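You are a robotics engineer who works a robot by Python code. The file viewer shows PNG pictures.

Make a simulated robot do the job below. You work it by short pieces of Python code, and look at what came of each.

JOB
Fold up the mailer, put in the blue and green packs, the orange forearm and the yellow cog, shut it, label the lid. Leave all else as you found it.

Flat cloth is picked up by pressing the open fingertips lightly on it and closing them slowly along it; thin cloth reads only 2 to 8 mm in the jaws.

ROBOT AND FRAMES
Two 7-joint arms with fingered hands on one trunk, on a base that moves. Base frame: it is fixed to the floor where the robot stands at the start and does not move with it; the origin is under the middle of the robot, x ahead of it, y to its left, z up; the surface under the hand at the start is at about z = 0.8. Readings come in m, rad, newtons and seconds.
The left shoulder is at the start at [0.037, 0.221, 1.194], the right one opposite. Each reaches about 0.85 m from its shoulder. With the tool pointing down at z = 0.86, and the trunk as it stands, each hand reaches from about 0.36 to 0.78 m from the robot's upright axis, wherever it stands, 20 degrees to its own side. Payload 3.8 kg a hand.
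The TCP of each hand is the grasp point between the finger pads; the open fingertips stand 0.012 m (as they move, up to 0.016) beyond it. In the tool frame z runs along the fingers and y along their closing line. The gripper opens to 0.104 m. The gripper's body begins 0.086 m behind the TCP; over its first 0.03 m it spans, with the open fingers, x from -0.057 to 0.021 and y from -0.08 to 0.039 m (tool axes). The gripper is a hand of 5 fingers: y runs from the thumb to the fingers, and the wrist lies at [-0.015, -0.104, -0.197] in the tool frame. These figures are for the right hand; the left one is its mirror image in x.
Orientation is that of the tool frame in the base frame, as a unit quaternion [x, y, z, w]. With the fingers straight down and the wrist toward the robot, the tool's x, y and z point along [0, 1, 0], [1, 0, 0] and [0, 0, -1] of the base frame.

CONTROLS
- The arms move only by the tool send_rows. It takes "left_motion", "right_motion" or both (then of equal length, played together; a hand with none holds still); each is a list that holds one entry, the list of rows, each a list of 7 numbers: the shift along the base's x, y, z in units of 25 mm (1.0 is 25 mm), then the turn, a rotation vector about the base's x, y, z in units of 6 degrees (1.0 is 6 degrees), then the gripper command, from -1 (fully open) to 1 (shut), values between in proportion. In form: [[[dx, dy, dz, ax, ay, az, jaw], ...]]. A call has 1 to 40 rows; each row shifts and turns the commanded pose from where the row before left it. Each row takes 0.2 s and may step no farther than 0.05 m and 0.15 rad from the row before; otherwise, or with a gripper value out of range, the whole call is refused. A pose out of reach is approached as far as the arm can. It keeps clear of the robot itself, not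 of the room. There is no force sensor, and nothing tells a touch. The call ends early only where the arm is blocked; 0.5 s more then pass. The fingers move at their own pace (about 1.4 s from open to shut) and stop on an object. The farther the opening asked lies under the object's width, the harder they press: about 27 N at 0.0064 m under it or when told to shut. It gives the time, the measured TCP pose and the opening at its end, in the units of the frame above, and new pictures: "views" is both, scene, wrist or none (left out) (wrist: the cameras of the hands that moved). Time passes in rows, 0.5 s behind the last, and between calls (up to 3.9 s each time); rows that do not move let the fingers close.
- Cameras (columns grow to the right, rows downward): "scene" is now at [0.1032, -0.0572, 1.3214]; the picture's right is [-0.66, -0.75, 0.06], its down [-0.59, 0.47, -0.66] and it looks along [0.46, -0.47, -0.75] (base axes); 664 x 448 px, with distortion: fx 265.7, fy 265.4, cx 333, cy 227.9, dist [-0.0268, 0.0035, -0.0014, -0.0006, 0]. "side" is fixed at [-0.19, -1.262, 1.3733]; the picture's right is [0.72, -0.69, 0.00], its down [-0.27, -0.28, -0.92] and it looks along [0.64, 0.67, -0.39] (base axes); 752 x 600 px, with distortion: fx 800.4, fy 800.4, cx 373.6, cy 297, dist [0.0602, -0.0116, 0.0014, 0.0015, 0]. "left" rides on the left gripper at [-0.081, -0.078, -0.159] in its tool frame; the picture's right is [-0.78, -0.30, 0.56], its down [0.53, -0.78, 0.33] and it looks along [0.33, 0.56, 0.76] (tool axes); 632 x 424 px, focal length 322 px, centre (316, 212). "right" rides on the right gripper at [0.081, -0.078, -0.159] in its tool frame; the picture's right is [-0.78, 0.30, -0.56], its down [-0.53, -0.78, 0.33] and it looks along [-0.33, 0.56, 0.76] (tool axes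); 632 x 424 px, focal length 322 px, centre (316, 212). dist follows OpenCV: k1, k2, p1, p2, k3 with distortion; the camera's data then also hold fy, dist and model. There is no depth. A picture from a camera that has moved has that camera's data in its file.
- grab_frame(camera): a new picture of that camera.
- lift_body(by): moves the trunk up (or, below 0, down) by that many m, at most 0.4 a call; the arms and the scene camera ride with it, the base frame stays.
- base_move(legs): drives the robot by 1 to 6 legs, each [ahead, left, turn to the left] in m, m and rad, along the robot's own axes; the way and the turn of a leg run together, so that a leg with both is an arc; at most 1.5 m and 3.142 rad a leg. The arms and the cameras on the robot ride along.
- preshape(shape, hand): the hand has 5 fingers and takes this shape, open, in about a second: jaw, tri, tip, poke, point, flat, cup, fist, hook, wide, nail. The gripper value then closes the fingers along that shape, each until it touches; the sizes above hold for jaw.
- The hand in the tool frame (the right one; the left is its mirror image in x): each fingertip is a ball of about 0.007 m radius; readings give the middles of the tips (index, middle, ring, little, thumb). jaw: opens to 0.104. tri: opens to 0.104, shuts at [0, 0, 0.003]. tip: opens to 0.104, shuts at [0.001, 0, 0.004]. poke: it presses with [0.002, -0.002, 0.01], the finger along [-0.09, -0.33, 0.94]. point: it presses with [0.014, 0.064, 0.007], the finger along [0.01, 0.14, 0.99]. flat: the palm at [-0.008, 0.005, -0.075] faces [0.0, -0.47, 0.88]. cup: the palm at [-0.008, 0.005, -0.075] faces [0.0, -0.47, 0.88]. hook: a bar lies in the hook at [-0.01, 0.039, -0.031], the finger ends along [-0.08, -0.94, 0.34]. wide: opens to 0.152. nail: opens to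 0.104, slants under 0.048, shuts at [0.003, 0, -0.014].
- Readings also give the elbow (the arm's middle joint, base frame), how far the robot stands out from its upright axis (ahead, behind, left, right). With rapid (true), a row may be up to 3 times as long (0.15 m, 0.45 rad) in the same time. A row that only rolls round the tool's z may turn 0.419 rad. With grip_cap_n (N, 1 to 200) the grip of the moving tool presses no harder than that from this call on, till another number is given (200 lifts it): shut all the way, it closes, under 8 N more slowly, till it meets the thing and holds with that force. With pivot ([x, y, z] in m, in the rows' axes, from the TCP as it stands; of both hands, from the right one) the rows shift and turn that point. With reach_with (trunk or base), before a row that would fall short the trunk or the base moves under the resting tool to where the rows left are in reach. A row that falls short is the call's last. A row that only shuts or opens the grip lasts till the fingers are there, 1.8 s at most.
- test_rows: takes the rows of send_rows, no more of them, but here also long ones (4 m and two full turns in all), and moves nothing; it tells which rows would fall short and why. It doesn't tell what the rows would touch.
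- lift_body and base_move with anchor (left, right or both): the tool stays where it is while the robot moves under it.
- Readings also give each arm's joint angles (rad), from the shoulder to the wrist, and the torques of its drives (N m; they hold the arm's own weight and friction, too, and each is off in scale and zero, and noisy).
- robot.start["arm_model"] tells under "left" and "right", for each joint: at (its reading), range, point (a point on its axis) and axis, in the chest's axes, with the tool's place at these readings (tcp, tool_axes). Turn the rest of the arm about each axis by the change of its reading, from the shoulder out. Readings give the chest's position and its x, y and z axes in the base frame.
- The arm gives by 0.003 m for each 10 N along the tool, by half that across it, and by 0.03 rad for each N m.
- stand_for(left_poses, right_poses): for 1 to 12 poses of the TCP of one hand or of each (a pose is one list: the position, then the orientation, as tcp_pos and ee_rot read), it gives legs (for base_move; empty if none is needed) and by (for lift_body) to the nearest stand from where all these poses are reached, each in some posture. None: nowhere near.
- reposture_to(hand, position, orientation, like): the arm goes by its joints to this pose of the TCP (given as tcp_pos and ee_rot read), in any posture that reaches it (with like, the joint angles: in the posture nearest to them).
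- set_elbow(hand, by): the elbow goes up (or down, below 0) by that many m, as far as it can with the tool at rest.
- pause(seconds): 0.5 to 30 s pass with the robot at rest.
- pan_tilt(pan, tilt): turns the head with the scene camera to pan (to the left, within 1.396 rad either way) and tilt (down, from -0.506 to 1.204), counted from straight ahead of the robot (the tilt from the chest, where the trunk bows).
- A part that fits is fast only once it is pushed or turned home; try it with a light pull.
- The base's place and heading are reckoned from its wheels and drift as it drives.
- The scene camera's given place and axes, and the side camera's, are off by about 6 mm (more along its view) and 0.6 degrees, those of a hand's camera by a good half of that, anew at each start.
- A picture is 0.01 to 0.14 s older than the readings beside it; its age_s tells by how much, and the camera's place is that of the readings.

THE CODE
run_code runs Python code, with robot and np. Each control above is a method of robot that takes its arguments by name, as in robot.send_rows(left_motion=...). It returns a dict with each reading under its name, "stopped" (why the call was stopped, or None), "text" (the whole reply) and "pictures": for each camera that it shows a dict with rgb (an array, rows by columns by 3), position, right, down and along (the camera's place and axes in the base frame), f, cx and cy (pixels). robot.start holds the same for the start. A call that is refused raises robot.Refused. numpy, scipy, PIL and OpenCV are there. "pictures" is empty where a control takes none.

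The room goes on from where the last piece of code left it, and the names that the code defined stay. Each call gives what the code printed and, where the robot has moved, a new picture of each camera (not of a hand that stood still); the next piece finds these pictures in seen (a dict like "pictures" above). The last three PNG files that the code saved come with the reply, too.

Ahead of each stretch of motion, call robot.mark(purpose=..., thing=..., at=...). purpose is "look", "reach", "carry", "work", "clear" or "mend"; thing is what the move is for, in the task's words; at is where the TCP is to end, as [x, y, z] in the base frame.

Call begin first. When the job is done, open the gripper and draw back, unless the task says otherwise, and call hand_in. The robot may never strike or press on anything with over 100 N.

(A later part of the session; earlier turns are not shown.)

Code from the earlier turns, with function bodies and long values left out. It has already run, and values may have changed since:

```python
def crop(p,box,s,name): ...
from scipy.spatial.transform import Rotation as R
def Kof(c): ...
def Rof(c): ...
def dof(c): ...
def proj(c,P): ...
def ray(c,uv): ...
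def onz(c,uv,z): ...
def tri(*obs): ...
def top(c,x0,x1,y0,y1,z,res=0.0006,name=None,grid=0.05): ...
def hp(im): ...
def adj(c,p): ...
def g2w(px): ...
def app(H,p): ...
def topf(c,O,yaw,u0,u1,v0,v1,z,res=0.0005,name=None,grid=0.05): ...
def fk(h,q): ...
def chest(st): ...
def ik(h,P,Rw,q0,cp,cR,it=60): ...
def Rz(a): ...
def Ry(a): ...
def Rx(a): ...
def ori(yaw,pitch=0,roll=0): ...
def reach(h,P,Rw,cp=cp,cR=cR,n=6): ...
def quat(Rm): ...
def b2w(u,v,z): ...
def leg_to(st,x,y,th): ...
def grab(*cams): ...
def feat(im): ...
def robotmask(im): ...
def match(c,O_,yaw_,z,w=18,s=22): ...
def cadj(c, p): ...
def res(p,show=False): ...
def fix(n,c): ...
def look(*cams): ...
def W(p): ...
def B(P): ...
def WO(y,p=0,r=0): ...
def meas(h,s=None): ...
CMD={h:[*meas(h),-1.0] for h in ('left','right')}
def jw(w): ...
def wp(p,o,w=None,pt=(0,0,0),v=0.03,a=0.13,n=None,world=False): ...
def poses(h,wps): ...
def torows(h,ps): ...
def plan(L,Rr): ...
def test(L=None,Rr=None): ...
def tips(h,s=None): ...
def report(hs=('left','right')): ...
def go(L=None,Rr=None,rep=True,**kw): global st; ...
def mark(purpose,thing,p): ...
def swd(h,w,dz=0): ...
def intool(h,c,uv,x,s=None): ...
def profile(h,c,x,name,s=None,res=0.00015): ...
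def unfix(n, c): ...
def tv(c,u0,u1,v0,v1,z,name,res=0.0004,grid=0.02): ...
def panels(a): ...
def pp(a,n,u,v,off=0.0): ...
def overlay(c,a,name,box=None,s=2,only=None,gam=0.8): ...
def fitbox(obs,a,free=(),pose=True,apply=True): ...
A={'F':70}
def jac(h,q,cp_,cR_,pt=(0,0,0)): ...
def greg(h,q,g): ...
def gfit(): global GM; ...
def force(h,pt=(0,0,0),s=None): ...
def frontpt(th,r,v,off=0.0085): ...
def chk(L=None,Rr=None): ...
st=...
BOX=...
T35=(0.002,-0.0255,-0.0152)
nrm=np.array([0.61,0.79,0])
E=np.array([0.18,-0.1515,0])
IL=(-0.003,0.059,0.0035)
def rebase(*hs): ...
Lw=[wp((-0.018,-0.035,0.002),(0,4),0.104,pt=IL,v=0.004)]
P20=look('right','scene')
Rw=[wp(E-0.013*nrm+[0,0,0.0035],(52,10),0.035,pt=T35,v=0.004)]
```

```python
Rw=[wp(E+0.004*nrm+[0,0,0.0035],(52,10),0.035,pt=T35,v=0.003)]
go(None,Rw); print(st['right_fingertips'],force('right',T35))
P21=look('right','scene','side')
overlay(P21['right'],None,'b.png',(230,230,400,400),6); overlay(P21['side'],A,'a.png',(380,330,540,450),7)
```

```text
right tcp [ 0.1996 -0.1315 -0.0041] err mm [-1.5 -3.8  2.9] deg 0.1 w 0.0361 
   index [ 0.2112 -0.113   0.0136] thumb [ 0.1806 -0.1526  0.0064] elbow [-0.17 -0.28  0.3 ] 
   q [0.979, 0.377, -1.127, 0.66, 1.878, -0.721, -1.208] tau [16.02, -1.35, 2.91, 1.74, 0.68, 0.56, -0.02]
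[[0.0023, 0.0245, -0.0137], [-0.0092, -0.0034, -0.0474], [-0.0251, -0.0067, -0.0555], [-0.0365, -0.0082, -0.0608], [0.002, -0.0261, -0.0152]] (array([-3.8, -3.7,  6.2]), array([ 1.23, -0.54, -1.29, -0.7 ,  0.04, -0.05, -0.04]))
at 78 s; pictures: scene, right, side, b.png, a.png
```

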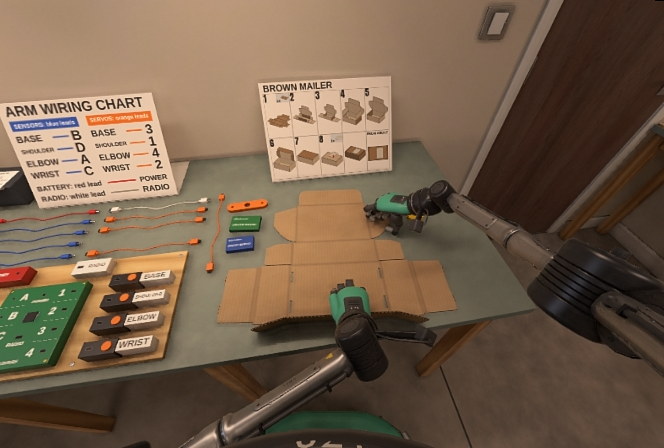

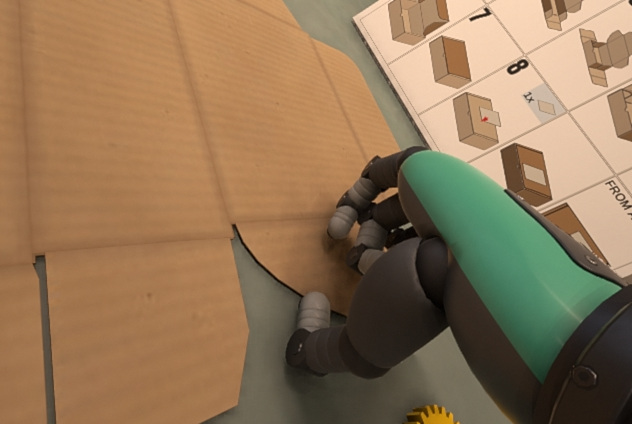

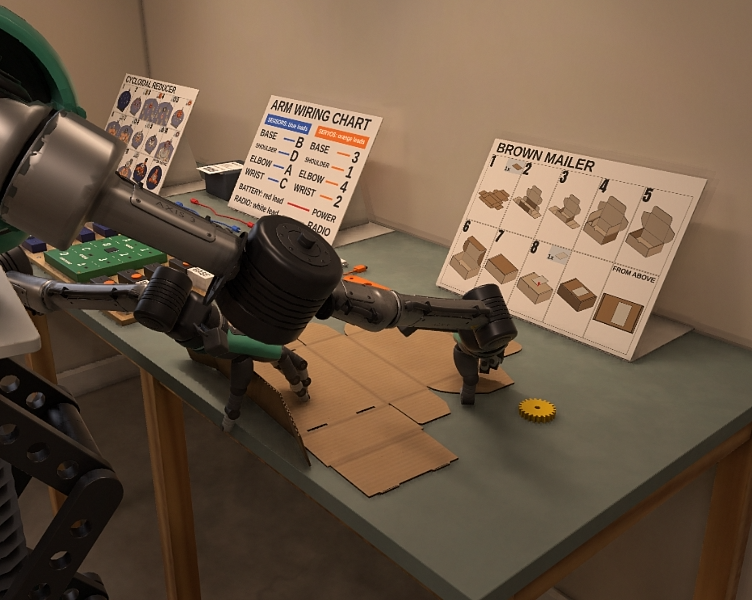

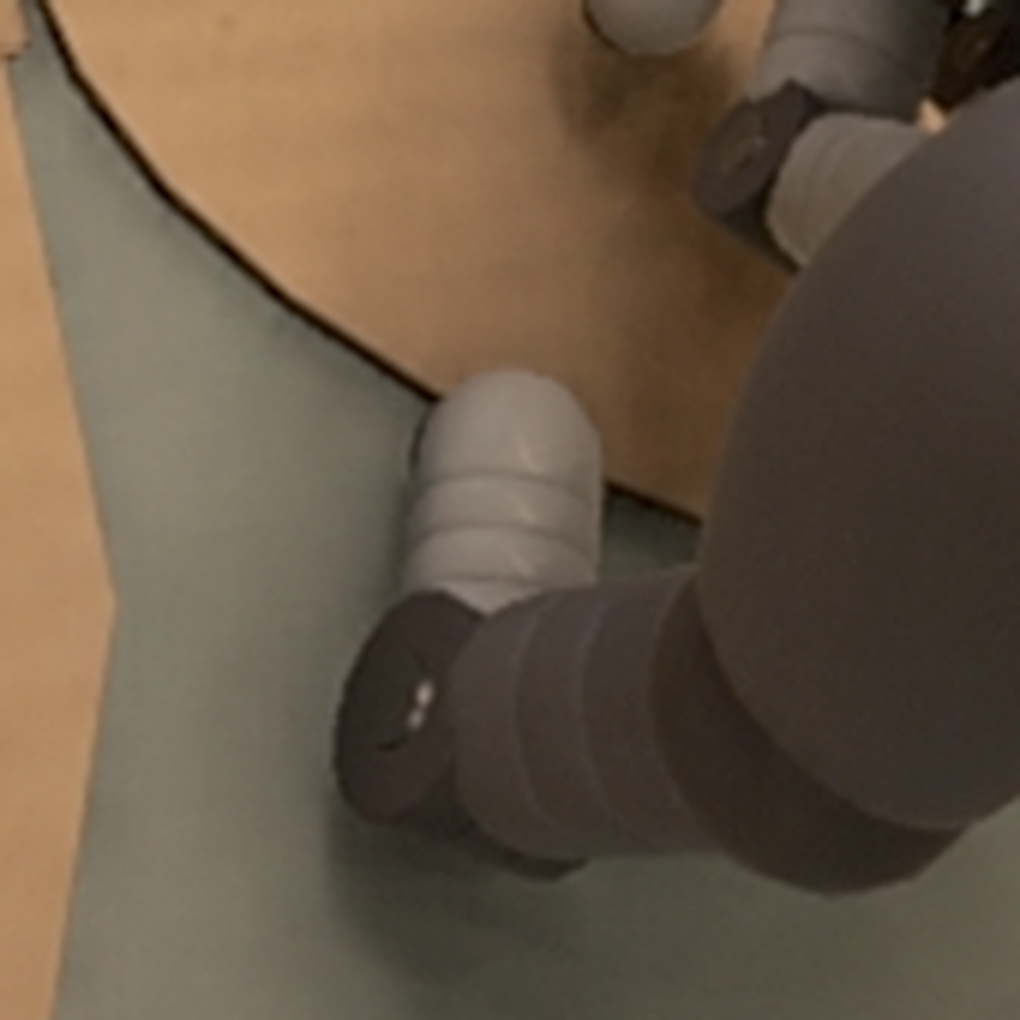

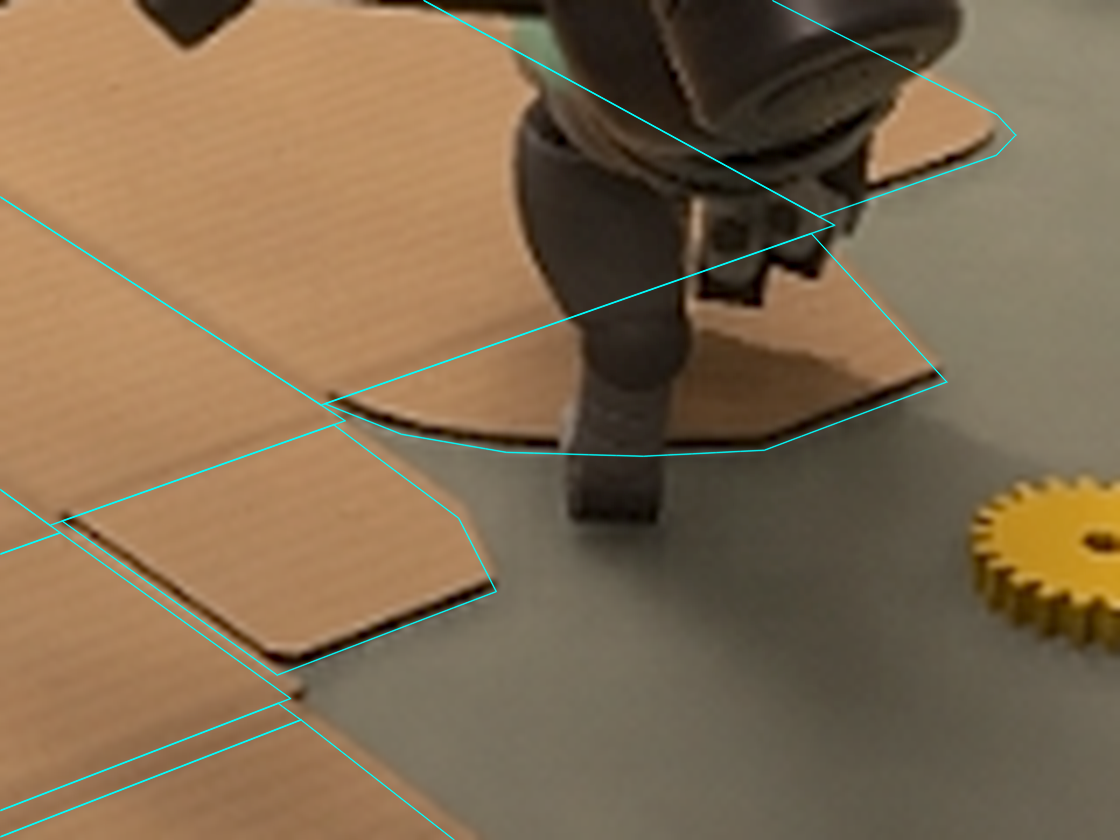

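```python
Rw=[wp(E+0.005*nrm+[0,0,0.011],(52,10),0.035,pt=T35,v=0.003),wp(E+0.007*nrm+[0,0,0.02],(52,10),0.035,pt=T35,v=0.004)]
mark('work','lift the lid flap',Rw[-1])
go(None,Rw); print(st['right_fingertips'],force('right',T35))
P22=look('right','scene','side')
overlay(P22['right'],None,'b.png',(230,230,400,400),6); overlay(P22['side'],A,'a.png',(380,330,540,450),7)
```

```text
right tcp [ 0.2007 -0.1268  0.0094] err mm [-2.3 -1.5 -0.1] deg 0.0 w 0.0355 
   index [ 0.2122 -0.1083  0.0271] thumb [ 0.1824 -0.1469  0.0197] elbow [-0.18 -0.29  0.3 ] 
   q [0.988, 0.412, -1.138, 0.735, 1.852, -0.717, -1.143] tau [18.4, 1.78, 3.48, 1.47, 0.58, 0.34, 0.09]
[[0.0023, 0.0245, -0.0137], [-0.0092, -0.0034, -0.0474], [-0.0251, -0.0067, -0.0555], [-0.0365, -0.0082, -0.0608], [0.002, -0.0249, -0.0149]] (array([ 0.2,  0.4, -0.1]), array([ 1.62, -0.31, -1.92, -0.47,  0.02, -0.01,  0.03]))
at 80 s; pictures: scene, right, side, b.png, a.png
```

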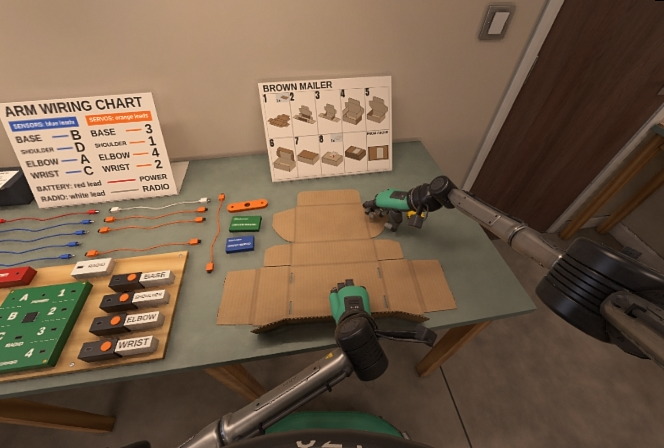

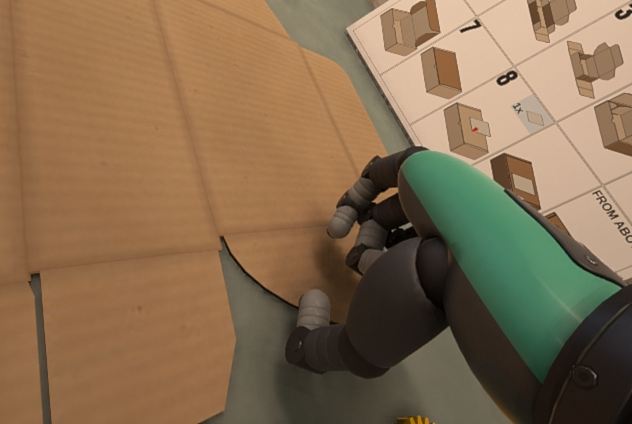

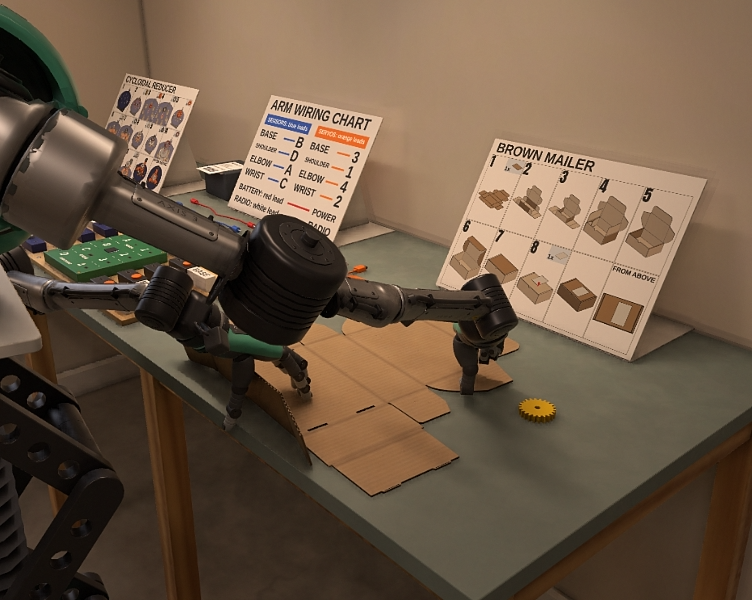

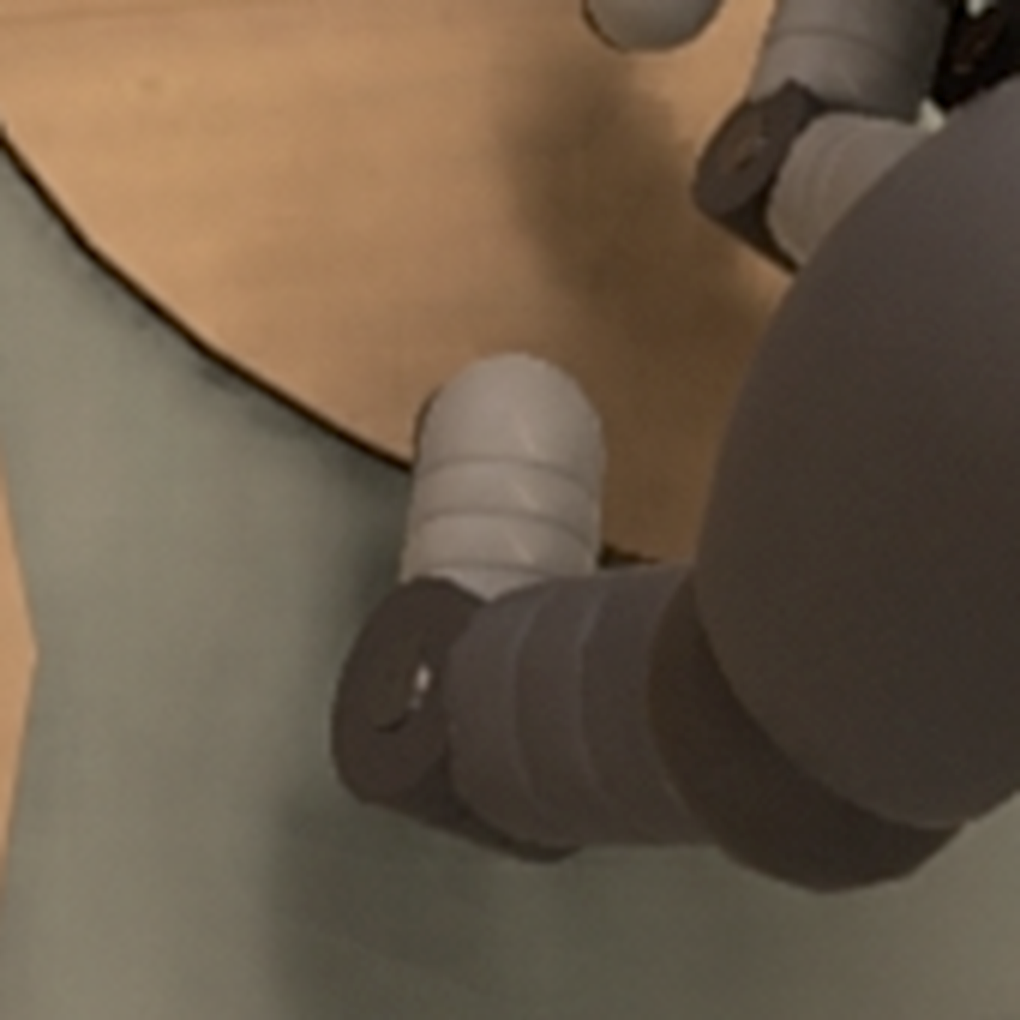

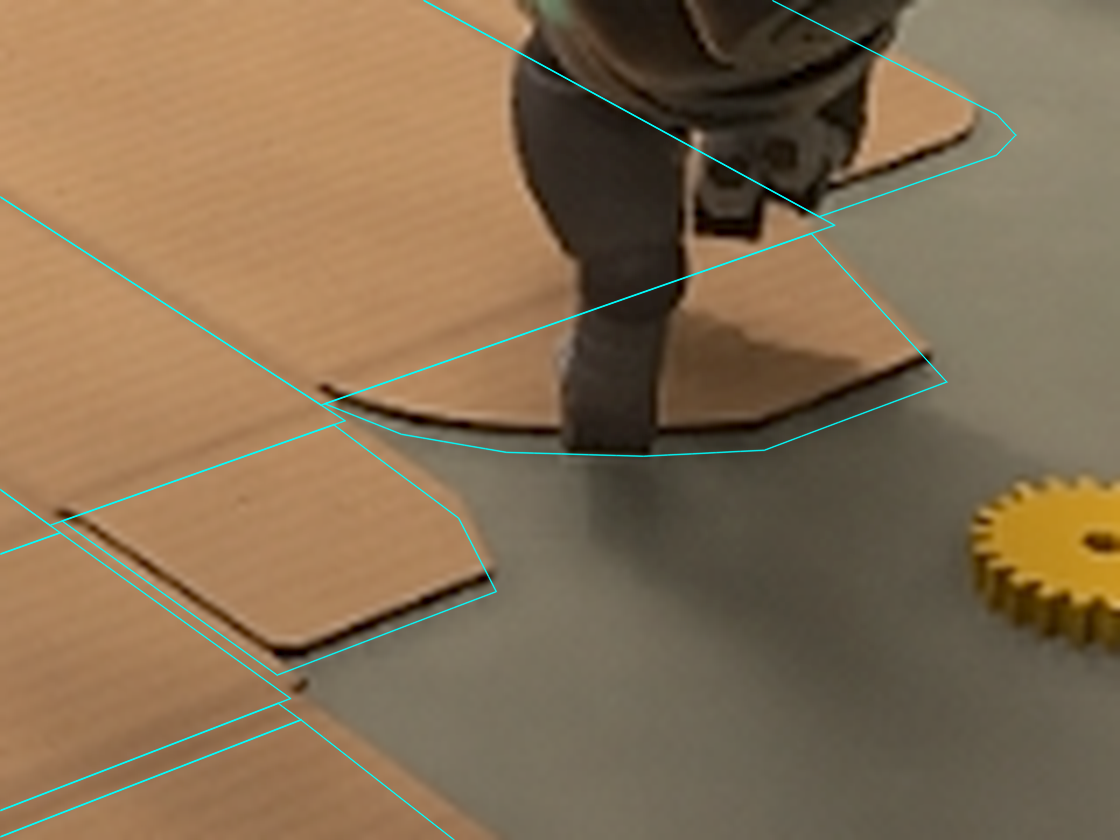

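```python
cs=P22['side']; cc=P22['scene']; cr=P22['right']
fitbox([(cs,(458.3,456.7),'iR',.068,-.272),(cs,(371,495.5),'iR',-.068,-.272),(cs,(380+932/7,330+353/7),'flR',.263,-.171),(cs,(380+493/7,330+572/7),'eBR',.131,-.183),(cc,(217.5,324),'iL',-.068,.272),(cc,(456.5,310),'iR',-.068,-.272),(cr,(35,275),'base',.0755,-.1145),(cr,(236,339),'eBR',.143,-.157),(cr,(223,237),'lid',.1505,-.105)],A,[])
for uv in [(230+90/6,230+245/6),(230+210/6,230+350/6),(230+400/6,230+463/6),(230+630/6,230+555/6)]: print(B(onz(cr,uv,BOX['o'][2]+0.001)))
report(['right'])
overlay(cr,A,'b.png',(0,130,450,424),2.8)
```

```text
shift [0.0035 0.0023] turn 0.83 {} res [2.  0.5 1.8 1.5 2.8 2.6 2.  3.6 2.5]
[ 0.1592 -0.1258  0.001 ]
[ 0.1681 -0.1373  0.001 ]
[ 0.1846 -0.1515  0.001 ]
[ 0.2084 -0.1664  0.001 ]
right tcp [ 0.1953 -0.1319  0.0094] err mm [-2.3 -1.4 -0.1] deg 0.0 w 0.0355 
   index [ 0.2072 -0.1136  0.0271] thumb [ 0.1768 -0.1518  0.0197] elbow [-0.18 -0.29  0.3 ] 
   q [0.988, 0.412, -1.138, 0.735, 1.852, -0.717, -1.143] tau [18.4, 1.78, 3.48, 1.47, 0.58, 0.34, 0.09]
at 80 s; pictures: b.png
```

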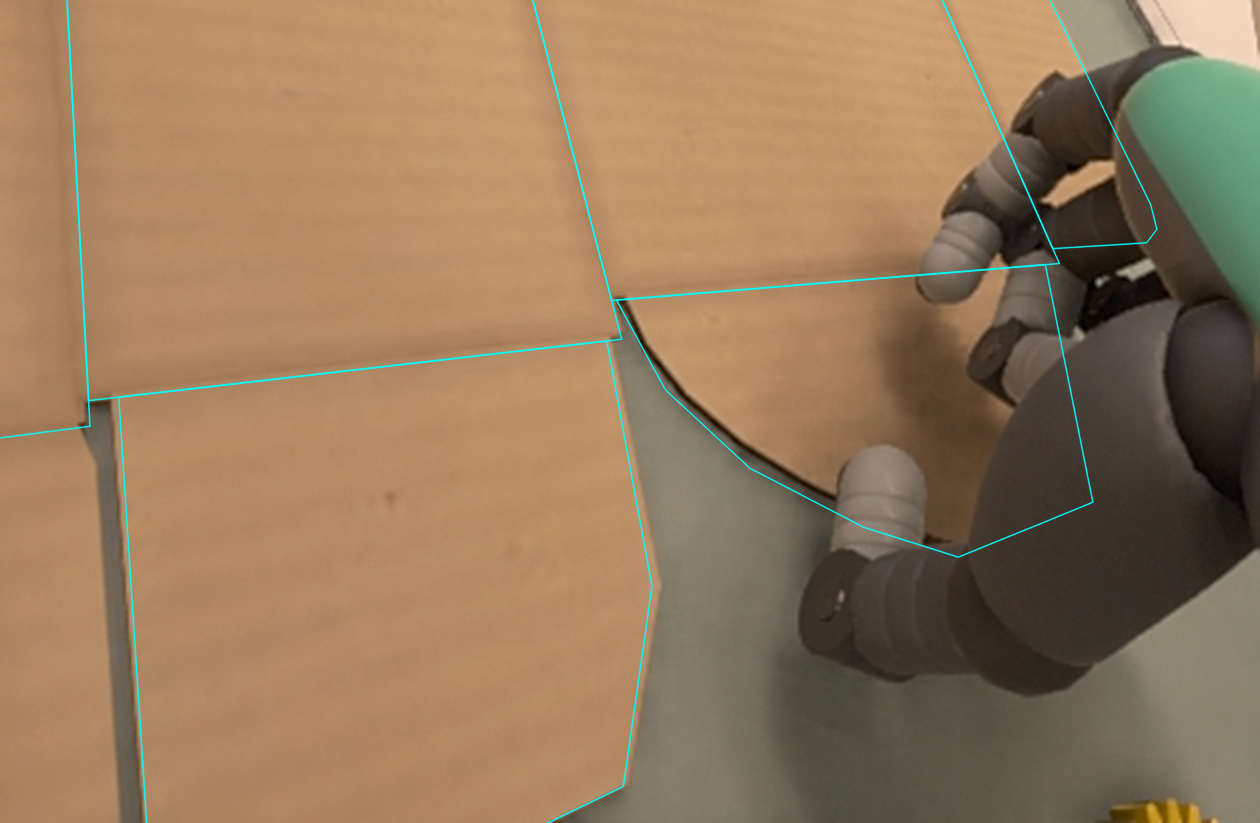

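```python
E=np.array([0.181,-0.1485,0]); nrm=np.array([0.62,0.785,0]); T42=(0.0015,-0.0288,-0.0152)
def shift(h,d,w=None,n=1,rot=None):
    Rm=CMD[h][1] if rot is None else Rz(BOX['yaw'])@R.from_rotvec(np.radians(rot)).as_matrix()@Rz(-BOX['yaw'])@CMD[h][1]
    return wp(B(CMD[h][0])+np.array(d),Rm,w,n=n)
Lw=[shift('left',(0,0,-0.006),n=3)]
Rw=[wp(E-0.013*nrm+[0,0,0.016],(52,3),0.042,pt=T42,v=0.006),wp(E-0.012*nrm+[0,0,0.0058],(52,3),0.042,pt=T42,v=0.004)]
mark('mend','get a nail under the lid flap',Rw[-1])
if chk(Lw,Rw):
    go(Lw,Rw); print(st['right_fingertips'],force('left',IL),force('right',T42)); print(tips('left'))
    P23=look('right')
    overlay(P23['right'],None,'b.png',(230,200,400,400),5)
```

```text
5 rows: ok
left tcp [-0.0789 -0.0343  0.0056] err mm [ 2.1 -1.2 10.2] deg 2.4 w 0.0969 
   index [-0.0204 -0.0415  0.0095] thumb [-0.137  -0.0331 -0.0017] elbow [-0.35  0.28  0.17] 
   q [0.115, 0.162, -1.045, 1.843, -0.531, -1.395, 1.124] tau [-2.07, 0.58, -0.51, -0.27, 2.45, -1.02, 0.12]
right tcp [ 0.1904 -0.136  -0.0072] err mm [-2.5 -0.4  0.6] deg 0.5 w 0.0419 
   index [ 0.2059 -0.1147  0.0074] thumb [ 0.1722 -0.1581  0.0066] elbow [-0.17 -0.27  0.31] 
   q [1.037, 0.339, -1.199, 0.614, 1.782, -0.77, -1.094] tau [17.84, 1.18, 2.97, 1.46, 0.54, 0.47, 0.05]
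[[0.001, 0.0271, -0.013], [-0.0092, -0.0034, -0.0474], [-0.0251, -0.0067, -0.0555], [-0.0365, -0.0082, -0.0608], [0.0008, -0.0278, -0.0155]] (array([ 1.9,  0.8, 17.4]), array([ 0.07,  0.48, -0.02,  0.21,  0.06,  0.03,  0.18])) (array([-0.8, -0.1,  1.4]), array([ 1.08, -0.06, -1.84, -0.12,  0.06,  0.03,  0.02]))
[[-0.0204 -0.0415  0.0095]
 [-0.0198 -0.0238  0.0094]
 [-0.0184 -0.0082  0.0123]
 [-0.0245  0.0077  0.0308]
 [-0.137  -0.0331 -0.0017]]
at 82 s; pictures: scene, right, side, b.png
```

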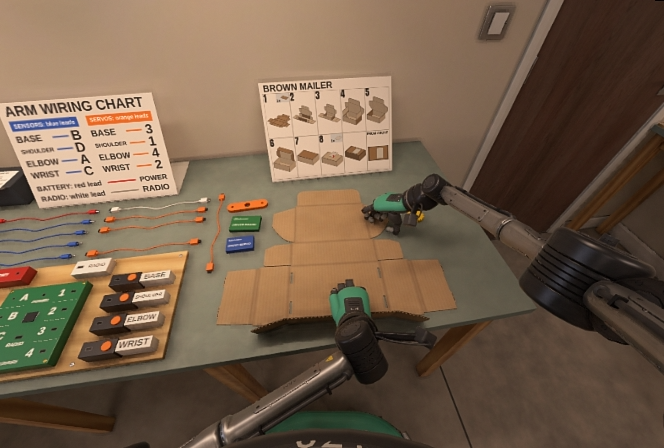

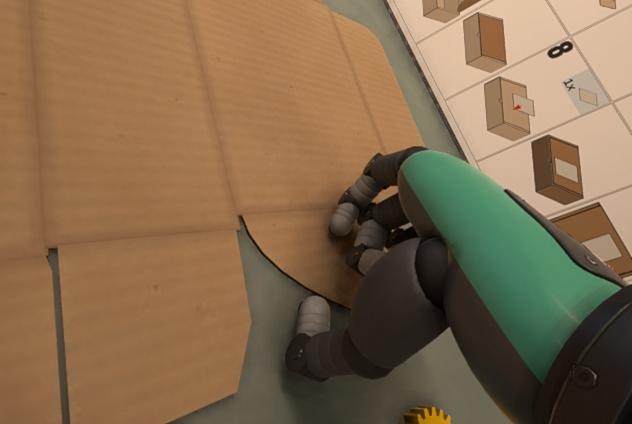

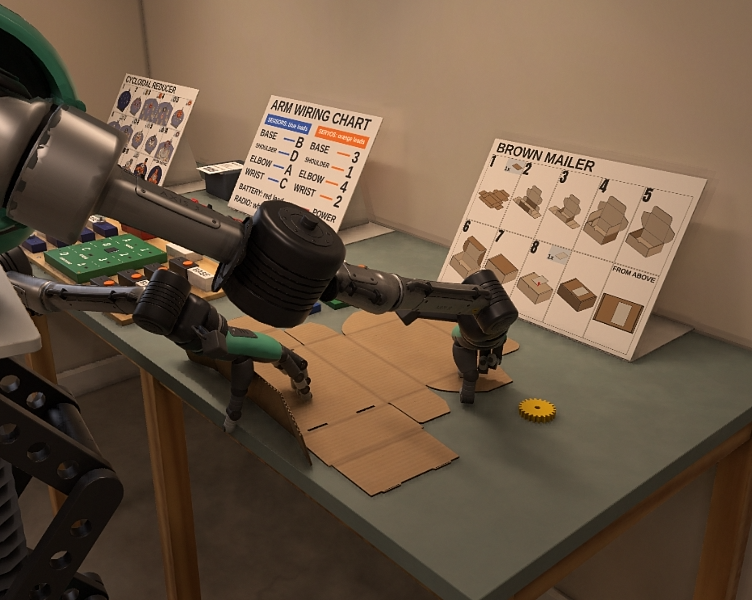

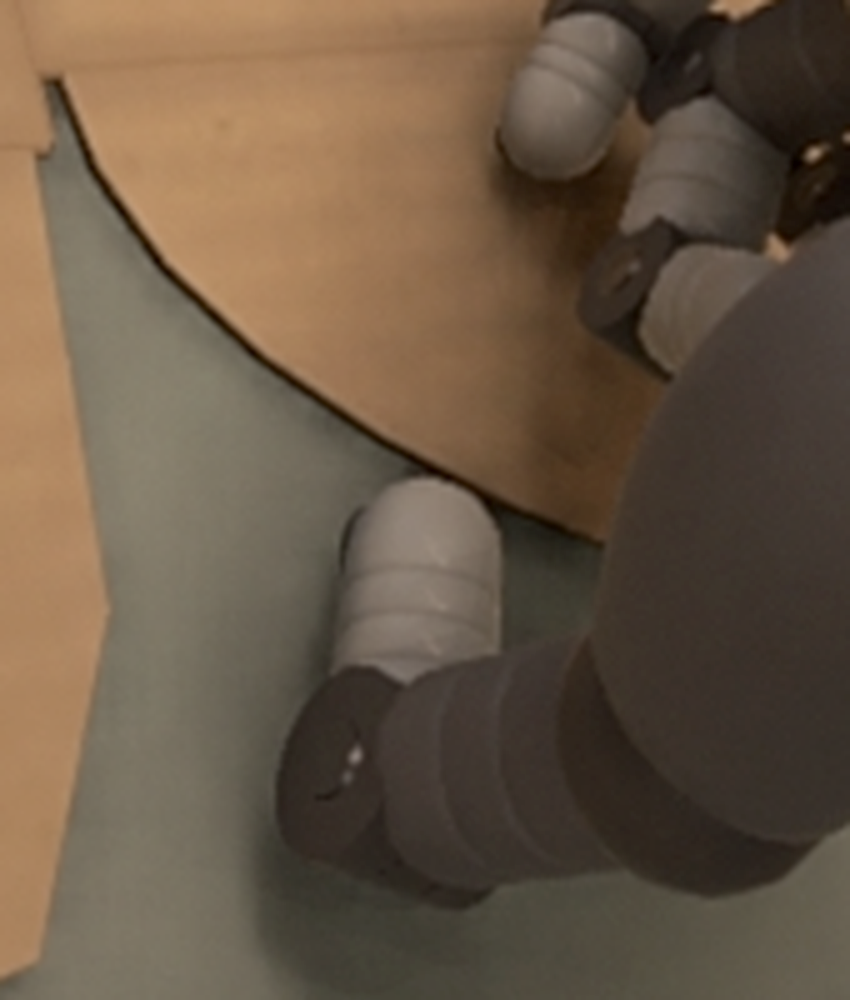

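```python
Rw=[wp(E-0.010*nrm+[0,0,0.0035],(52,5),0.042,pt=T42,v=0.003),wp(E+0.001*nrm+[0,0,0.0035],(52,5),0.042,pt=T42,v=0.003)]
mark('mend','get a nail under the lid flap',Rw[-1])
go(None,Rw); print(st['right_fingertips'],force('right',T42))
P24=look('right','side')
Rw=[wp(E+0.002*nrm+[0,0,0.008],(52,5),0.042,pt=T42,v=0.002),wp(E+0.004*nrm+[0,0,0.014],(52,5),0.042,pt=T42,v=0.002)]
go(None,Rw); print(st['right_fingertips'],force('right',T42))
P25=look('right','side')
overlay(P24['right'],None,'b.png',(230,200,400,400),5); overlay(P25['right'],None,'c.png',(230,200,400,400),5); overlay(P25['side'],A,'a.png',(380,330,540,450),7)
```

```text
right tcp [ 0.1968 -0.1292 -0.0062] err mm [-4.4 -4.2  2.9] deg 0.4 w 0.0429 
   index [ 0.2129 -0.1069  0.0096] thumb [ 0.1751 -0.1535  0.0069] elbow [-0.16 -0.25  0.31] 
   q [1.047, 0.278, -1.164, 0.515, 1.808, -0.777, -1.169] tau [16.37, -2.5, 2.26, 1.95, 0.8, 1.12, 0.06]
[[0.0011, 0.0287, -0.0136], [-0.0092, -0.0034, -0.0474], [-0.0251, -0.0067, -0.0555], [-0.0365, -0.0082, -0.0608], [0.0021, -0.0314, -0.0157]] (array([-6.4, -4.7,  8.3]), array([ 1.05, -0.33, -1.8 , -0.6 ,  0.07,  0.04,  0.1 ]))
right tcp [ 0.1989 -0.1277 -0.0007] err mm [-4.3 -5.1 -2.1] deg 0.1 w 0.0429 
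   index [ 0.2149 -0.1055  0.0153] thumb [ 0.18   -0.1497  0.0129] elbow [-0.17 -0.25  0.31] 
   q [1.047, 0.293, -1.166, 0.555, 1.796, -0.775, -1.14] tau [20.53, -1.96, 3.34, 2.27, 1.21, 0.97, 0.07]
[[0.0011, 0.0287, -0.0136], [-0.0092, -0.0034, -0.0474], [-0.0251, -0.0067, -0.0555], [-0.0365, -0.0082, -0.0608], [0.0013, -0.0277, -0.0161]] (array([-4.2, -3.3,  0.3]), array([ 1.47, -0.58, -2.22, -1.04,  0.16,  0.  ,  0.01]))
at 87 s; pictures: scene, right, side, b.png, c.png, a.png
```

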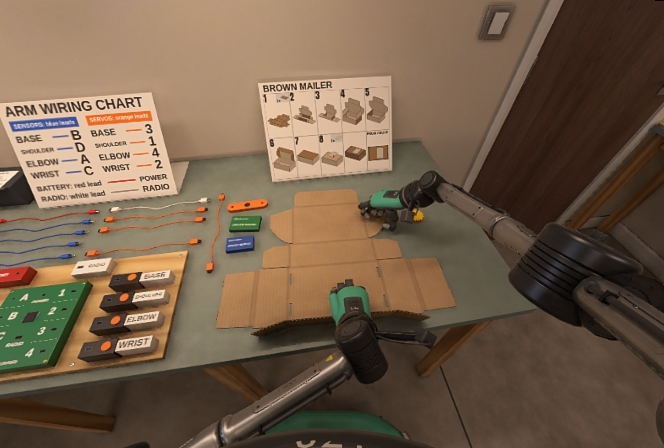

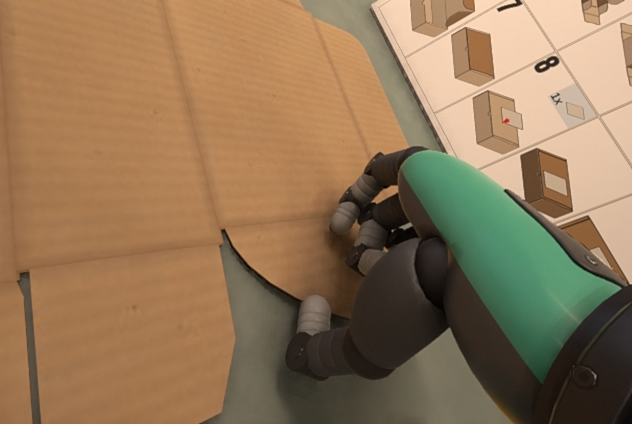

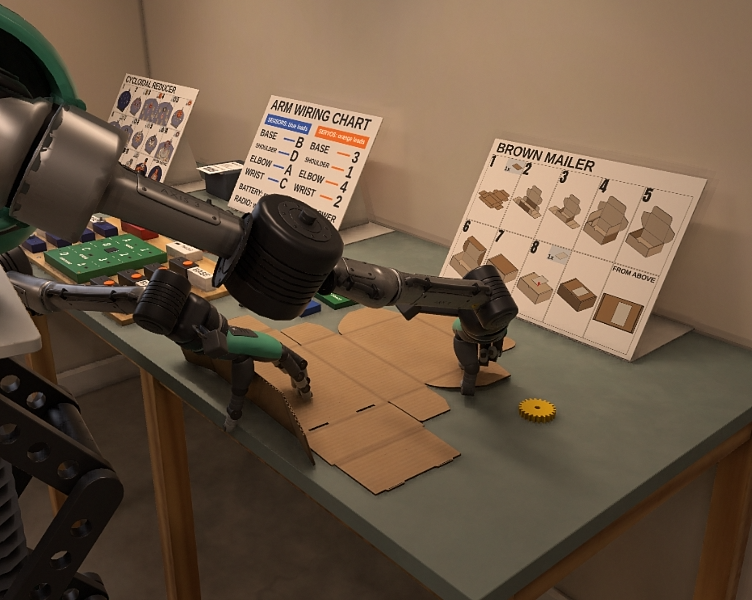

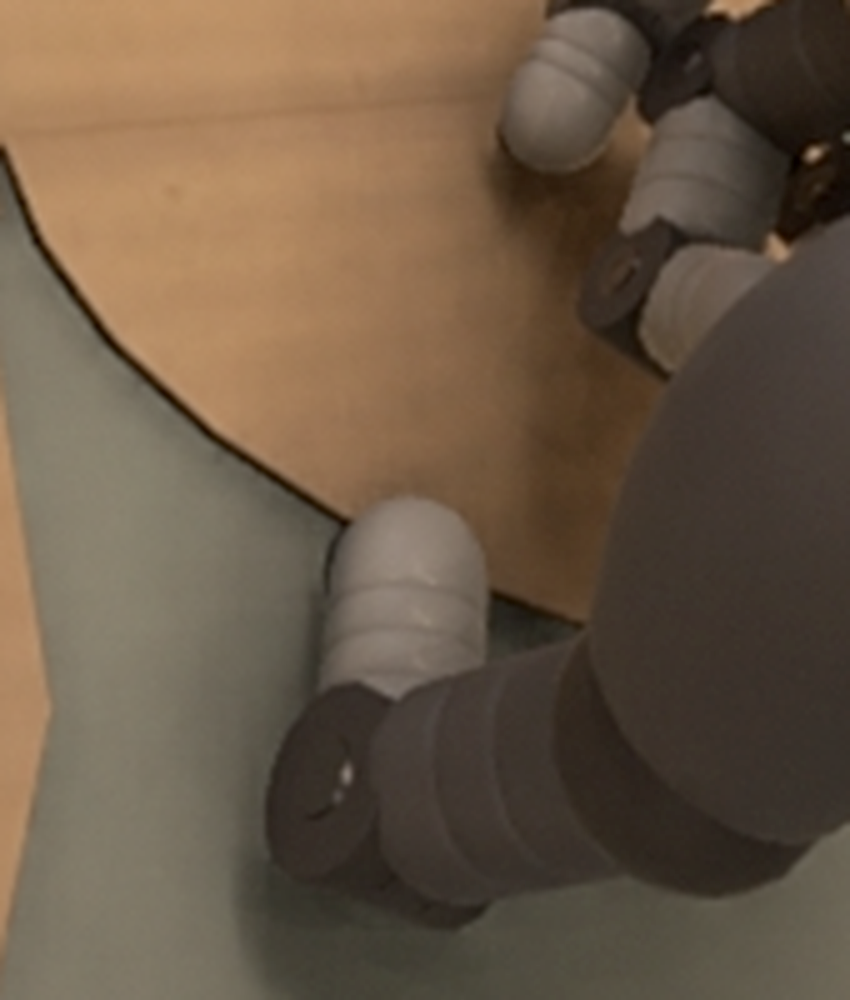

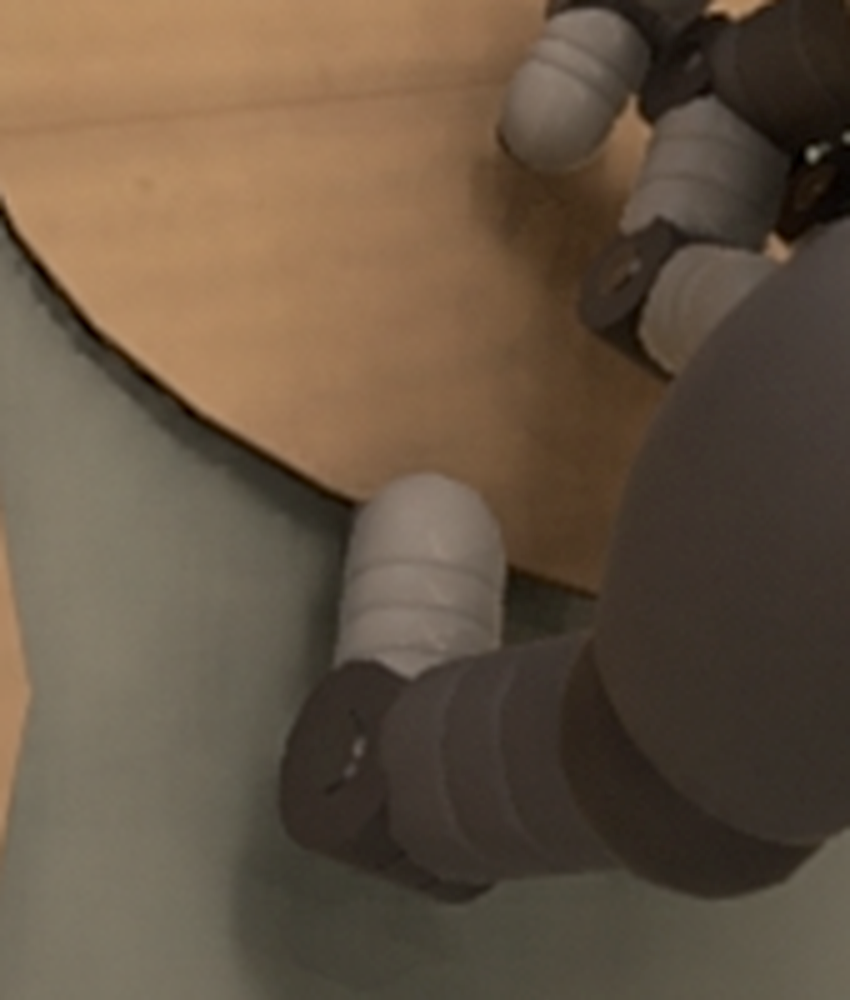

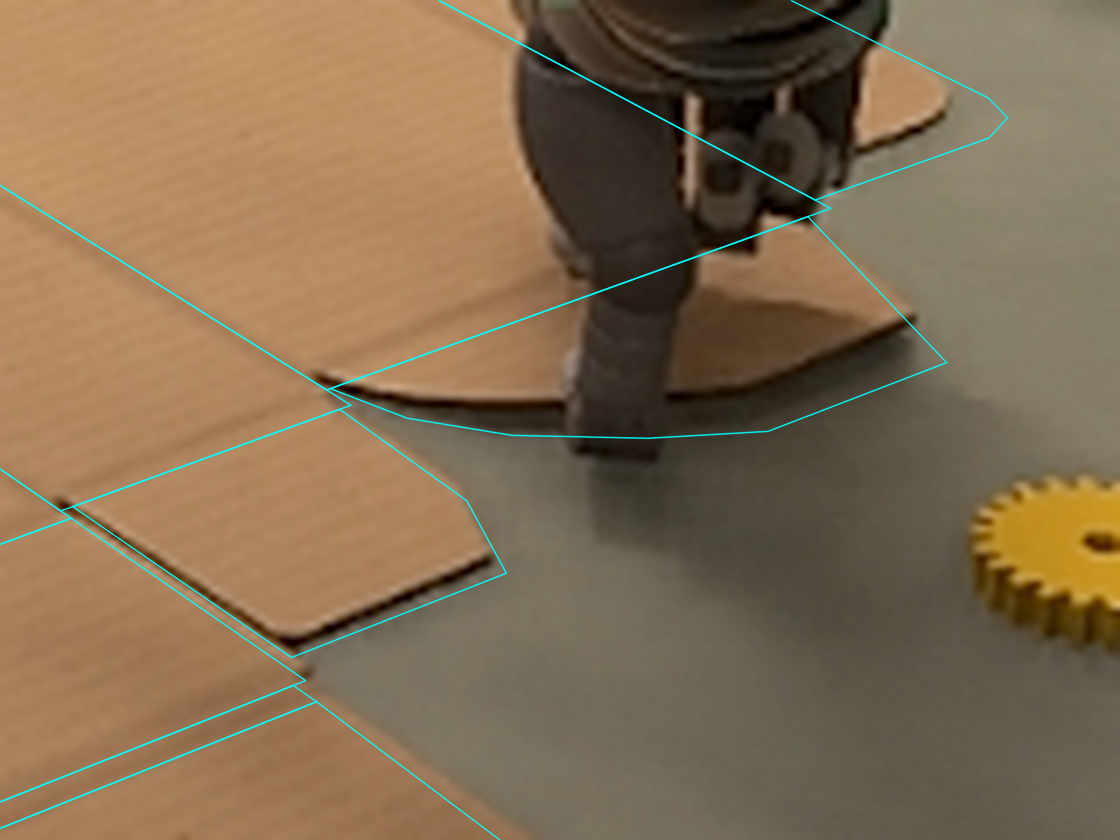

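```python
p0=B(CMD['right'][0]+CMD['right'][1]@np.array(T42))
def flp(g): return p0+np.array([0,0.0435*(np.cos(np.radians(7))-np.cos(np.radians(g))),0.0435*(np.sin(np.radians(g))-np.sin(np.radians(7)))])+nrm*0.001*(g-7)/33
Rw=[wp(flp(g),(52,5),0.042,pt=T42,n=1) for g in (11,16,22,28,34,40)]
mark('work','fold the lid flap up',Rw[-1])
go(None,Rw); print(st['right_fingertips'],force('right',T42))
P26=look('right','side')
overlay(P26['right'],None,'c.png',(180,180,400,400),4); overlay(P26['side'],A,'a.png',(380,310,540,450),7)
```

```text
right tcp [ 0.2004 -0.1139  0.0253] err mm [-3.3 -1.9  1.2] deg 0.1 w 0.0433 
   index [ 0.2165 -0.0917  0.0413] thumb [ 0.1811 -0.1369  0.0377] elbow [-0.16 -0.27  0.32] 
   q [1.091, 0.363, -1.272, 0.712, 1.798, -0.745, -0.99] tau [18.75, 1.03, 3.8, 0.95, 0.69, 0.43, 0.02]
[[0.0011, 0.0287, -0.0136], [-0.0092, -0.0034, -0.0474], [-0.0251, -0.0067, -0.0555], [-0.0365, -0.0082, -0.0608], [0.001, -0.0288, -0.015]] (array([ 0.1,  0.2, -0.2]), array([ 1.25, -0.2 , -1.83, -0.54,  0.18,  0.  , -0.04]))
at 90 s; pictures: scene, right, side, c.png, a.png
```

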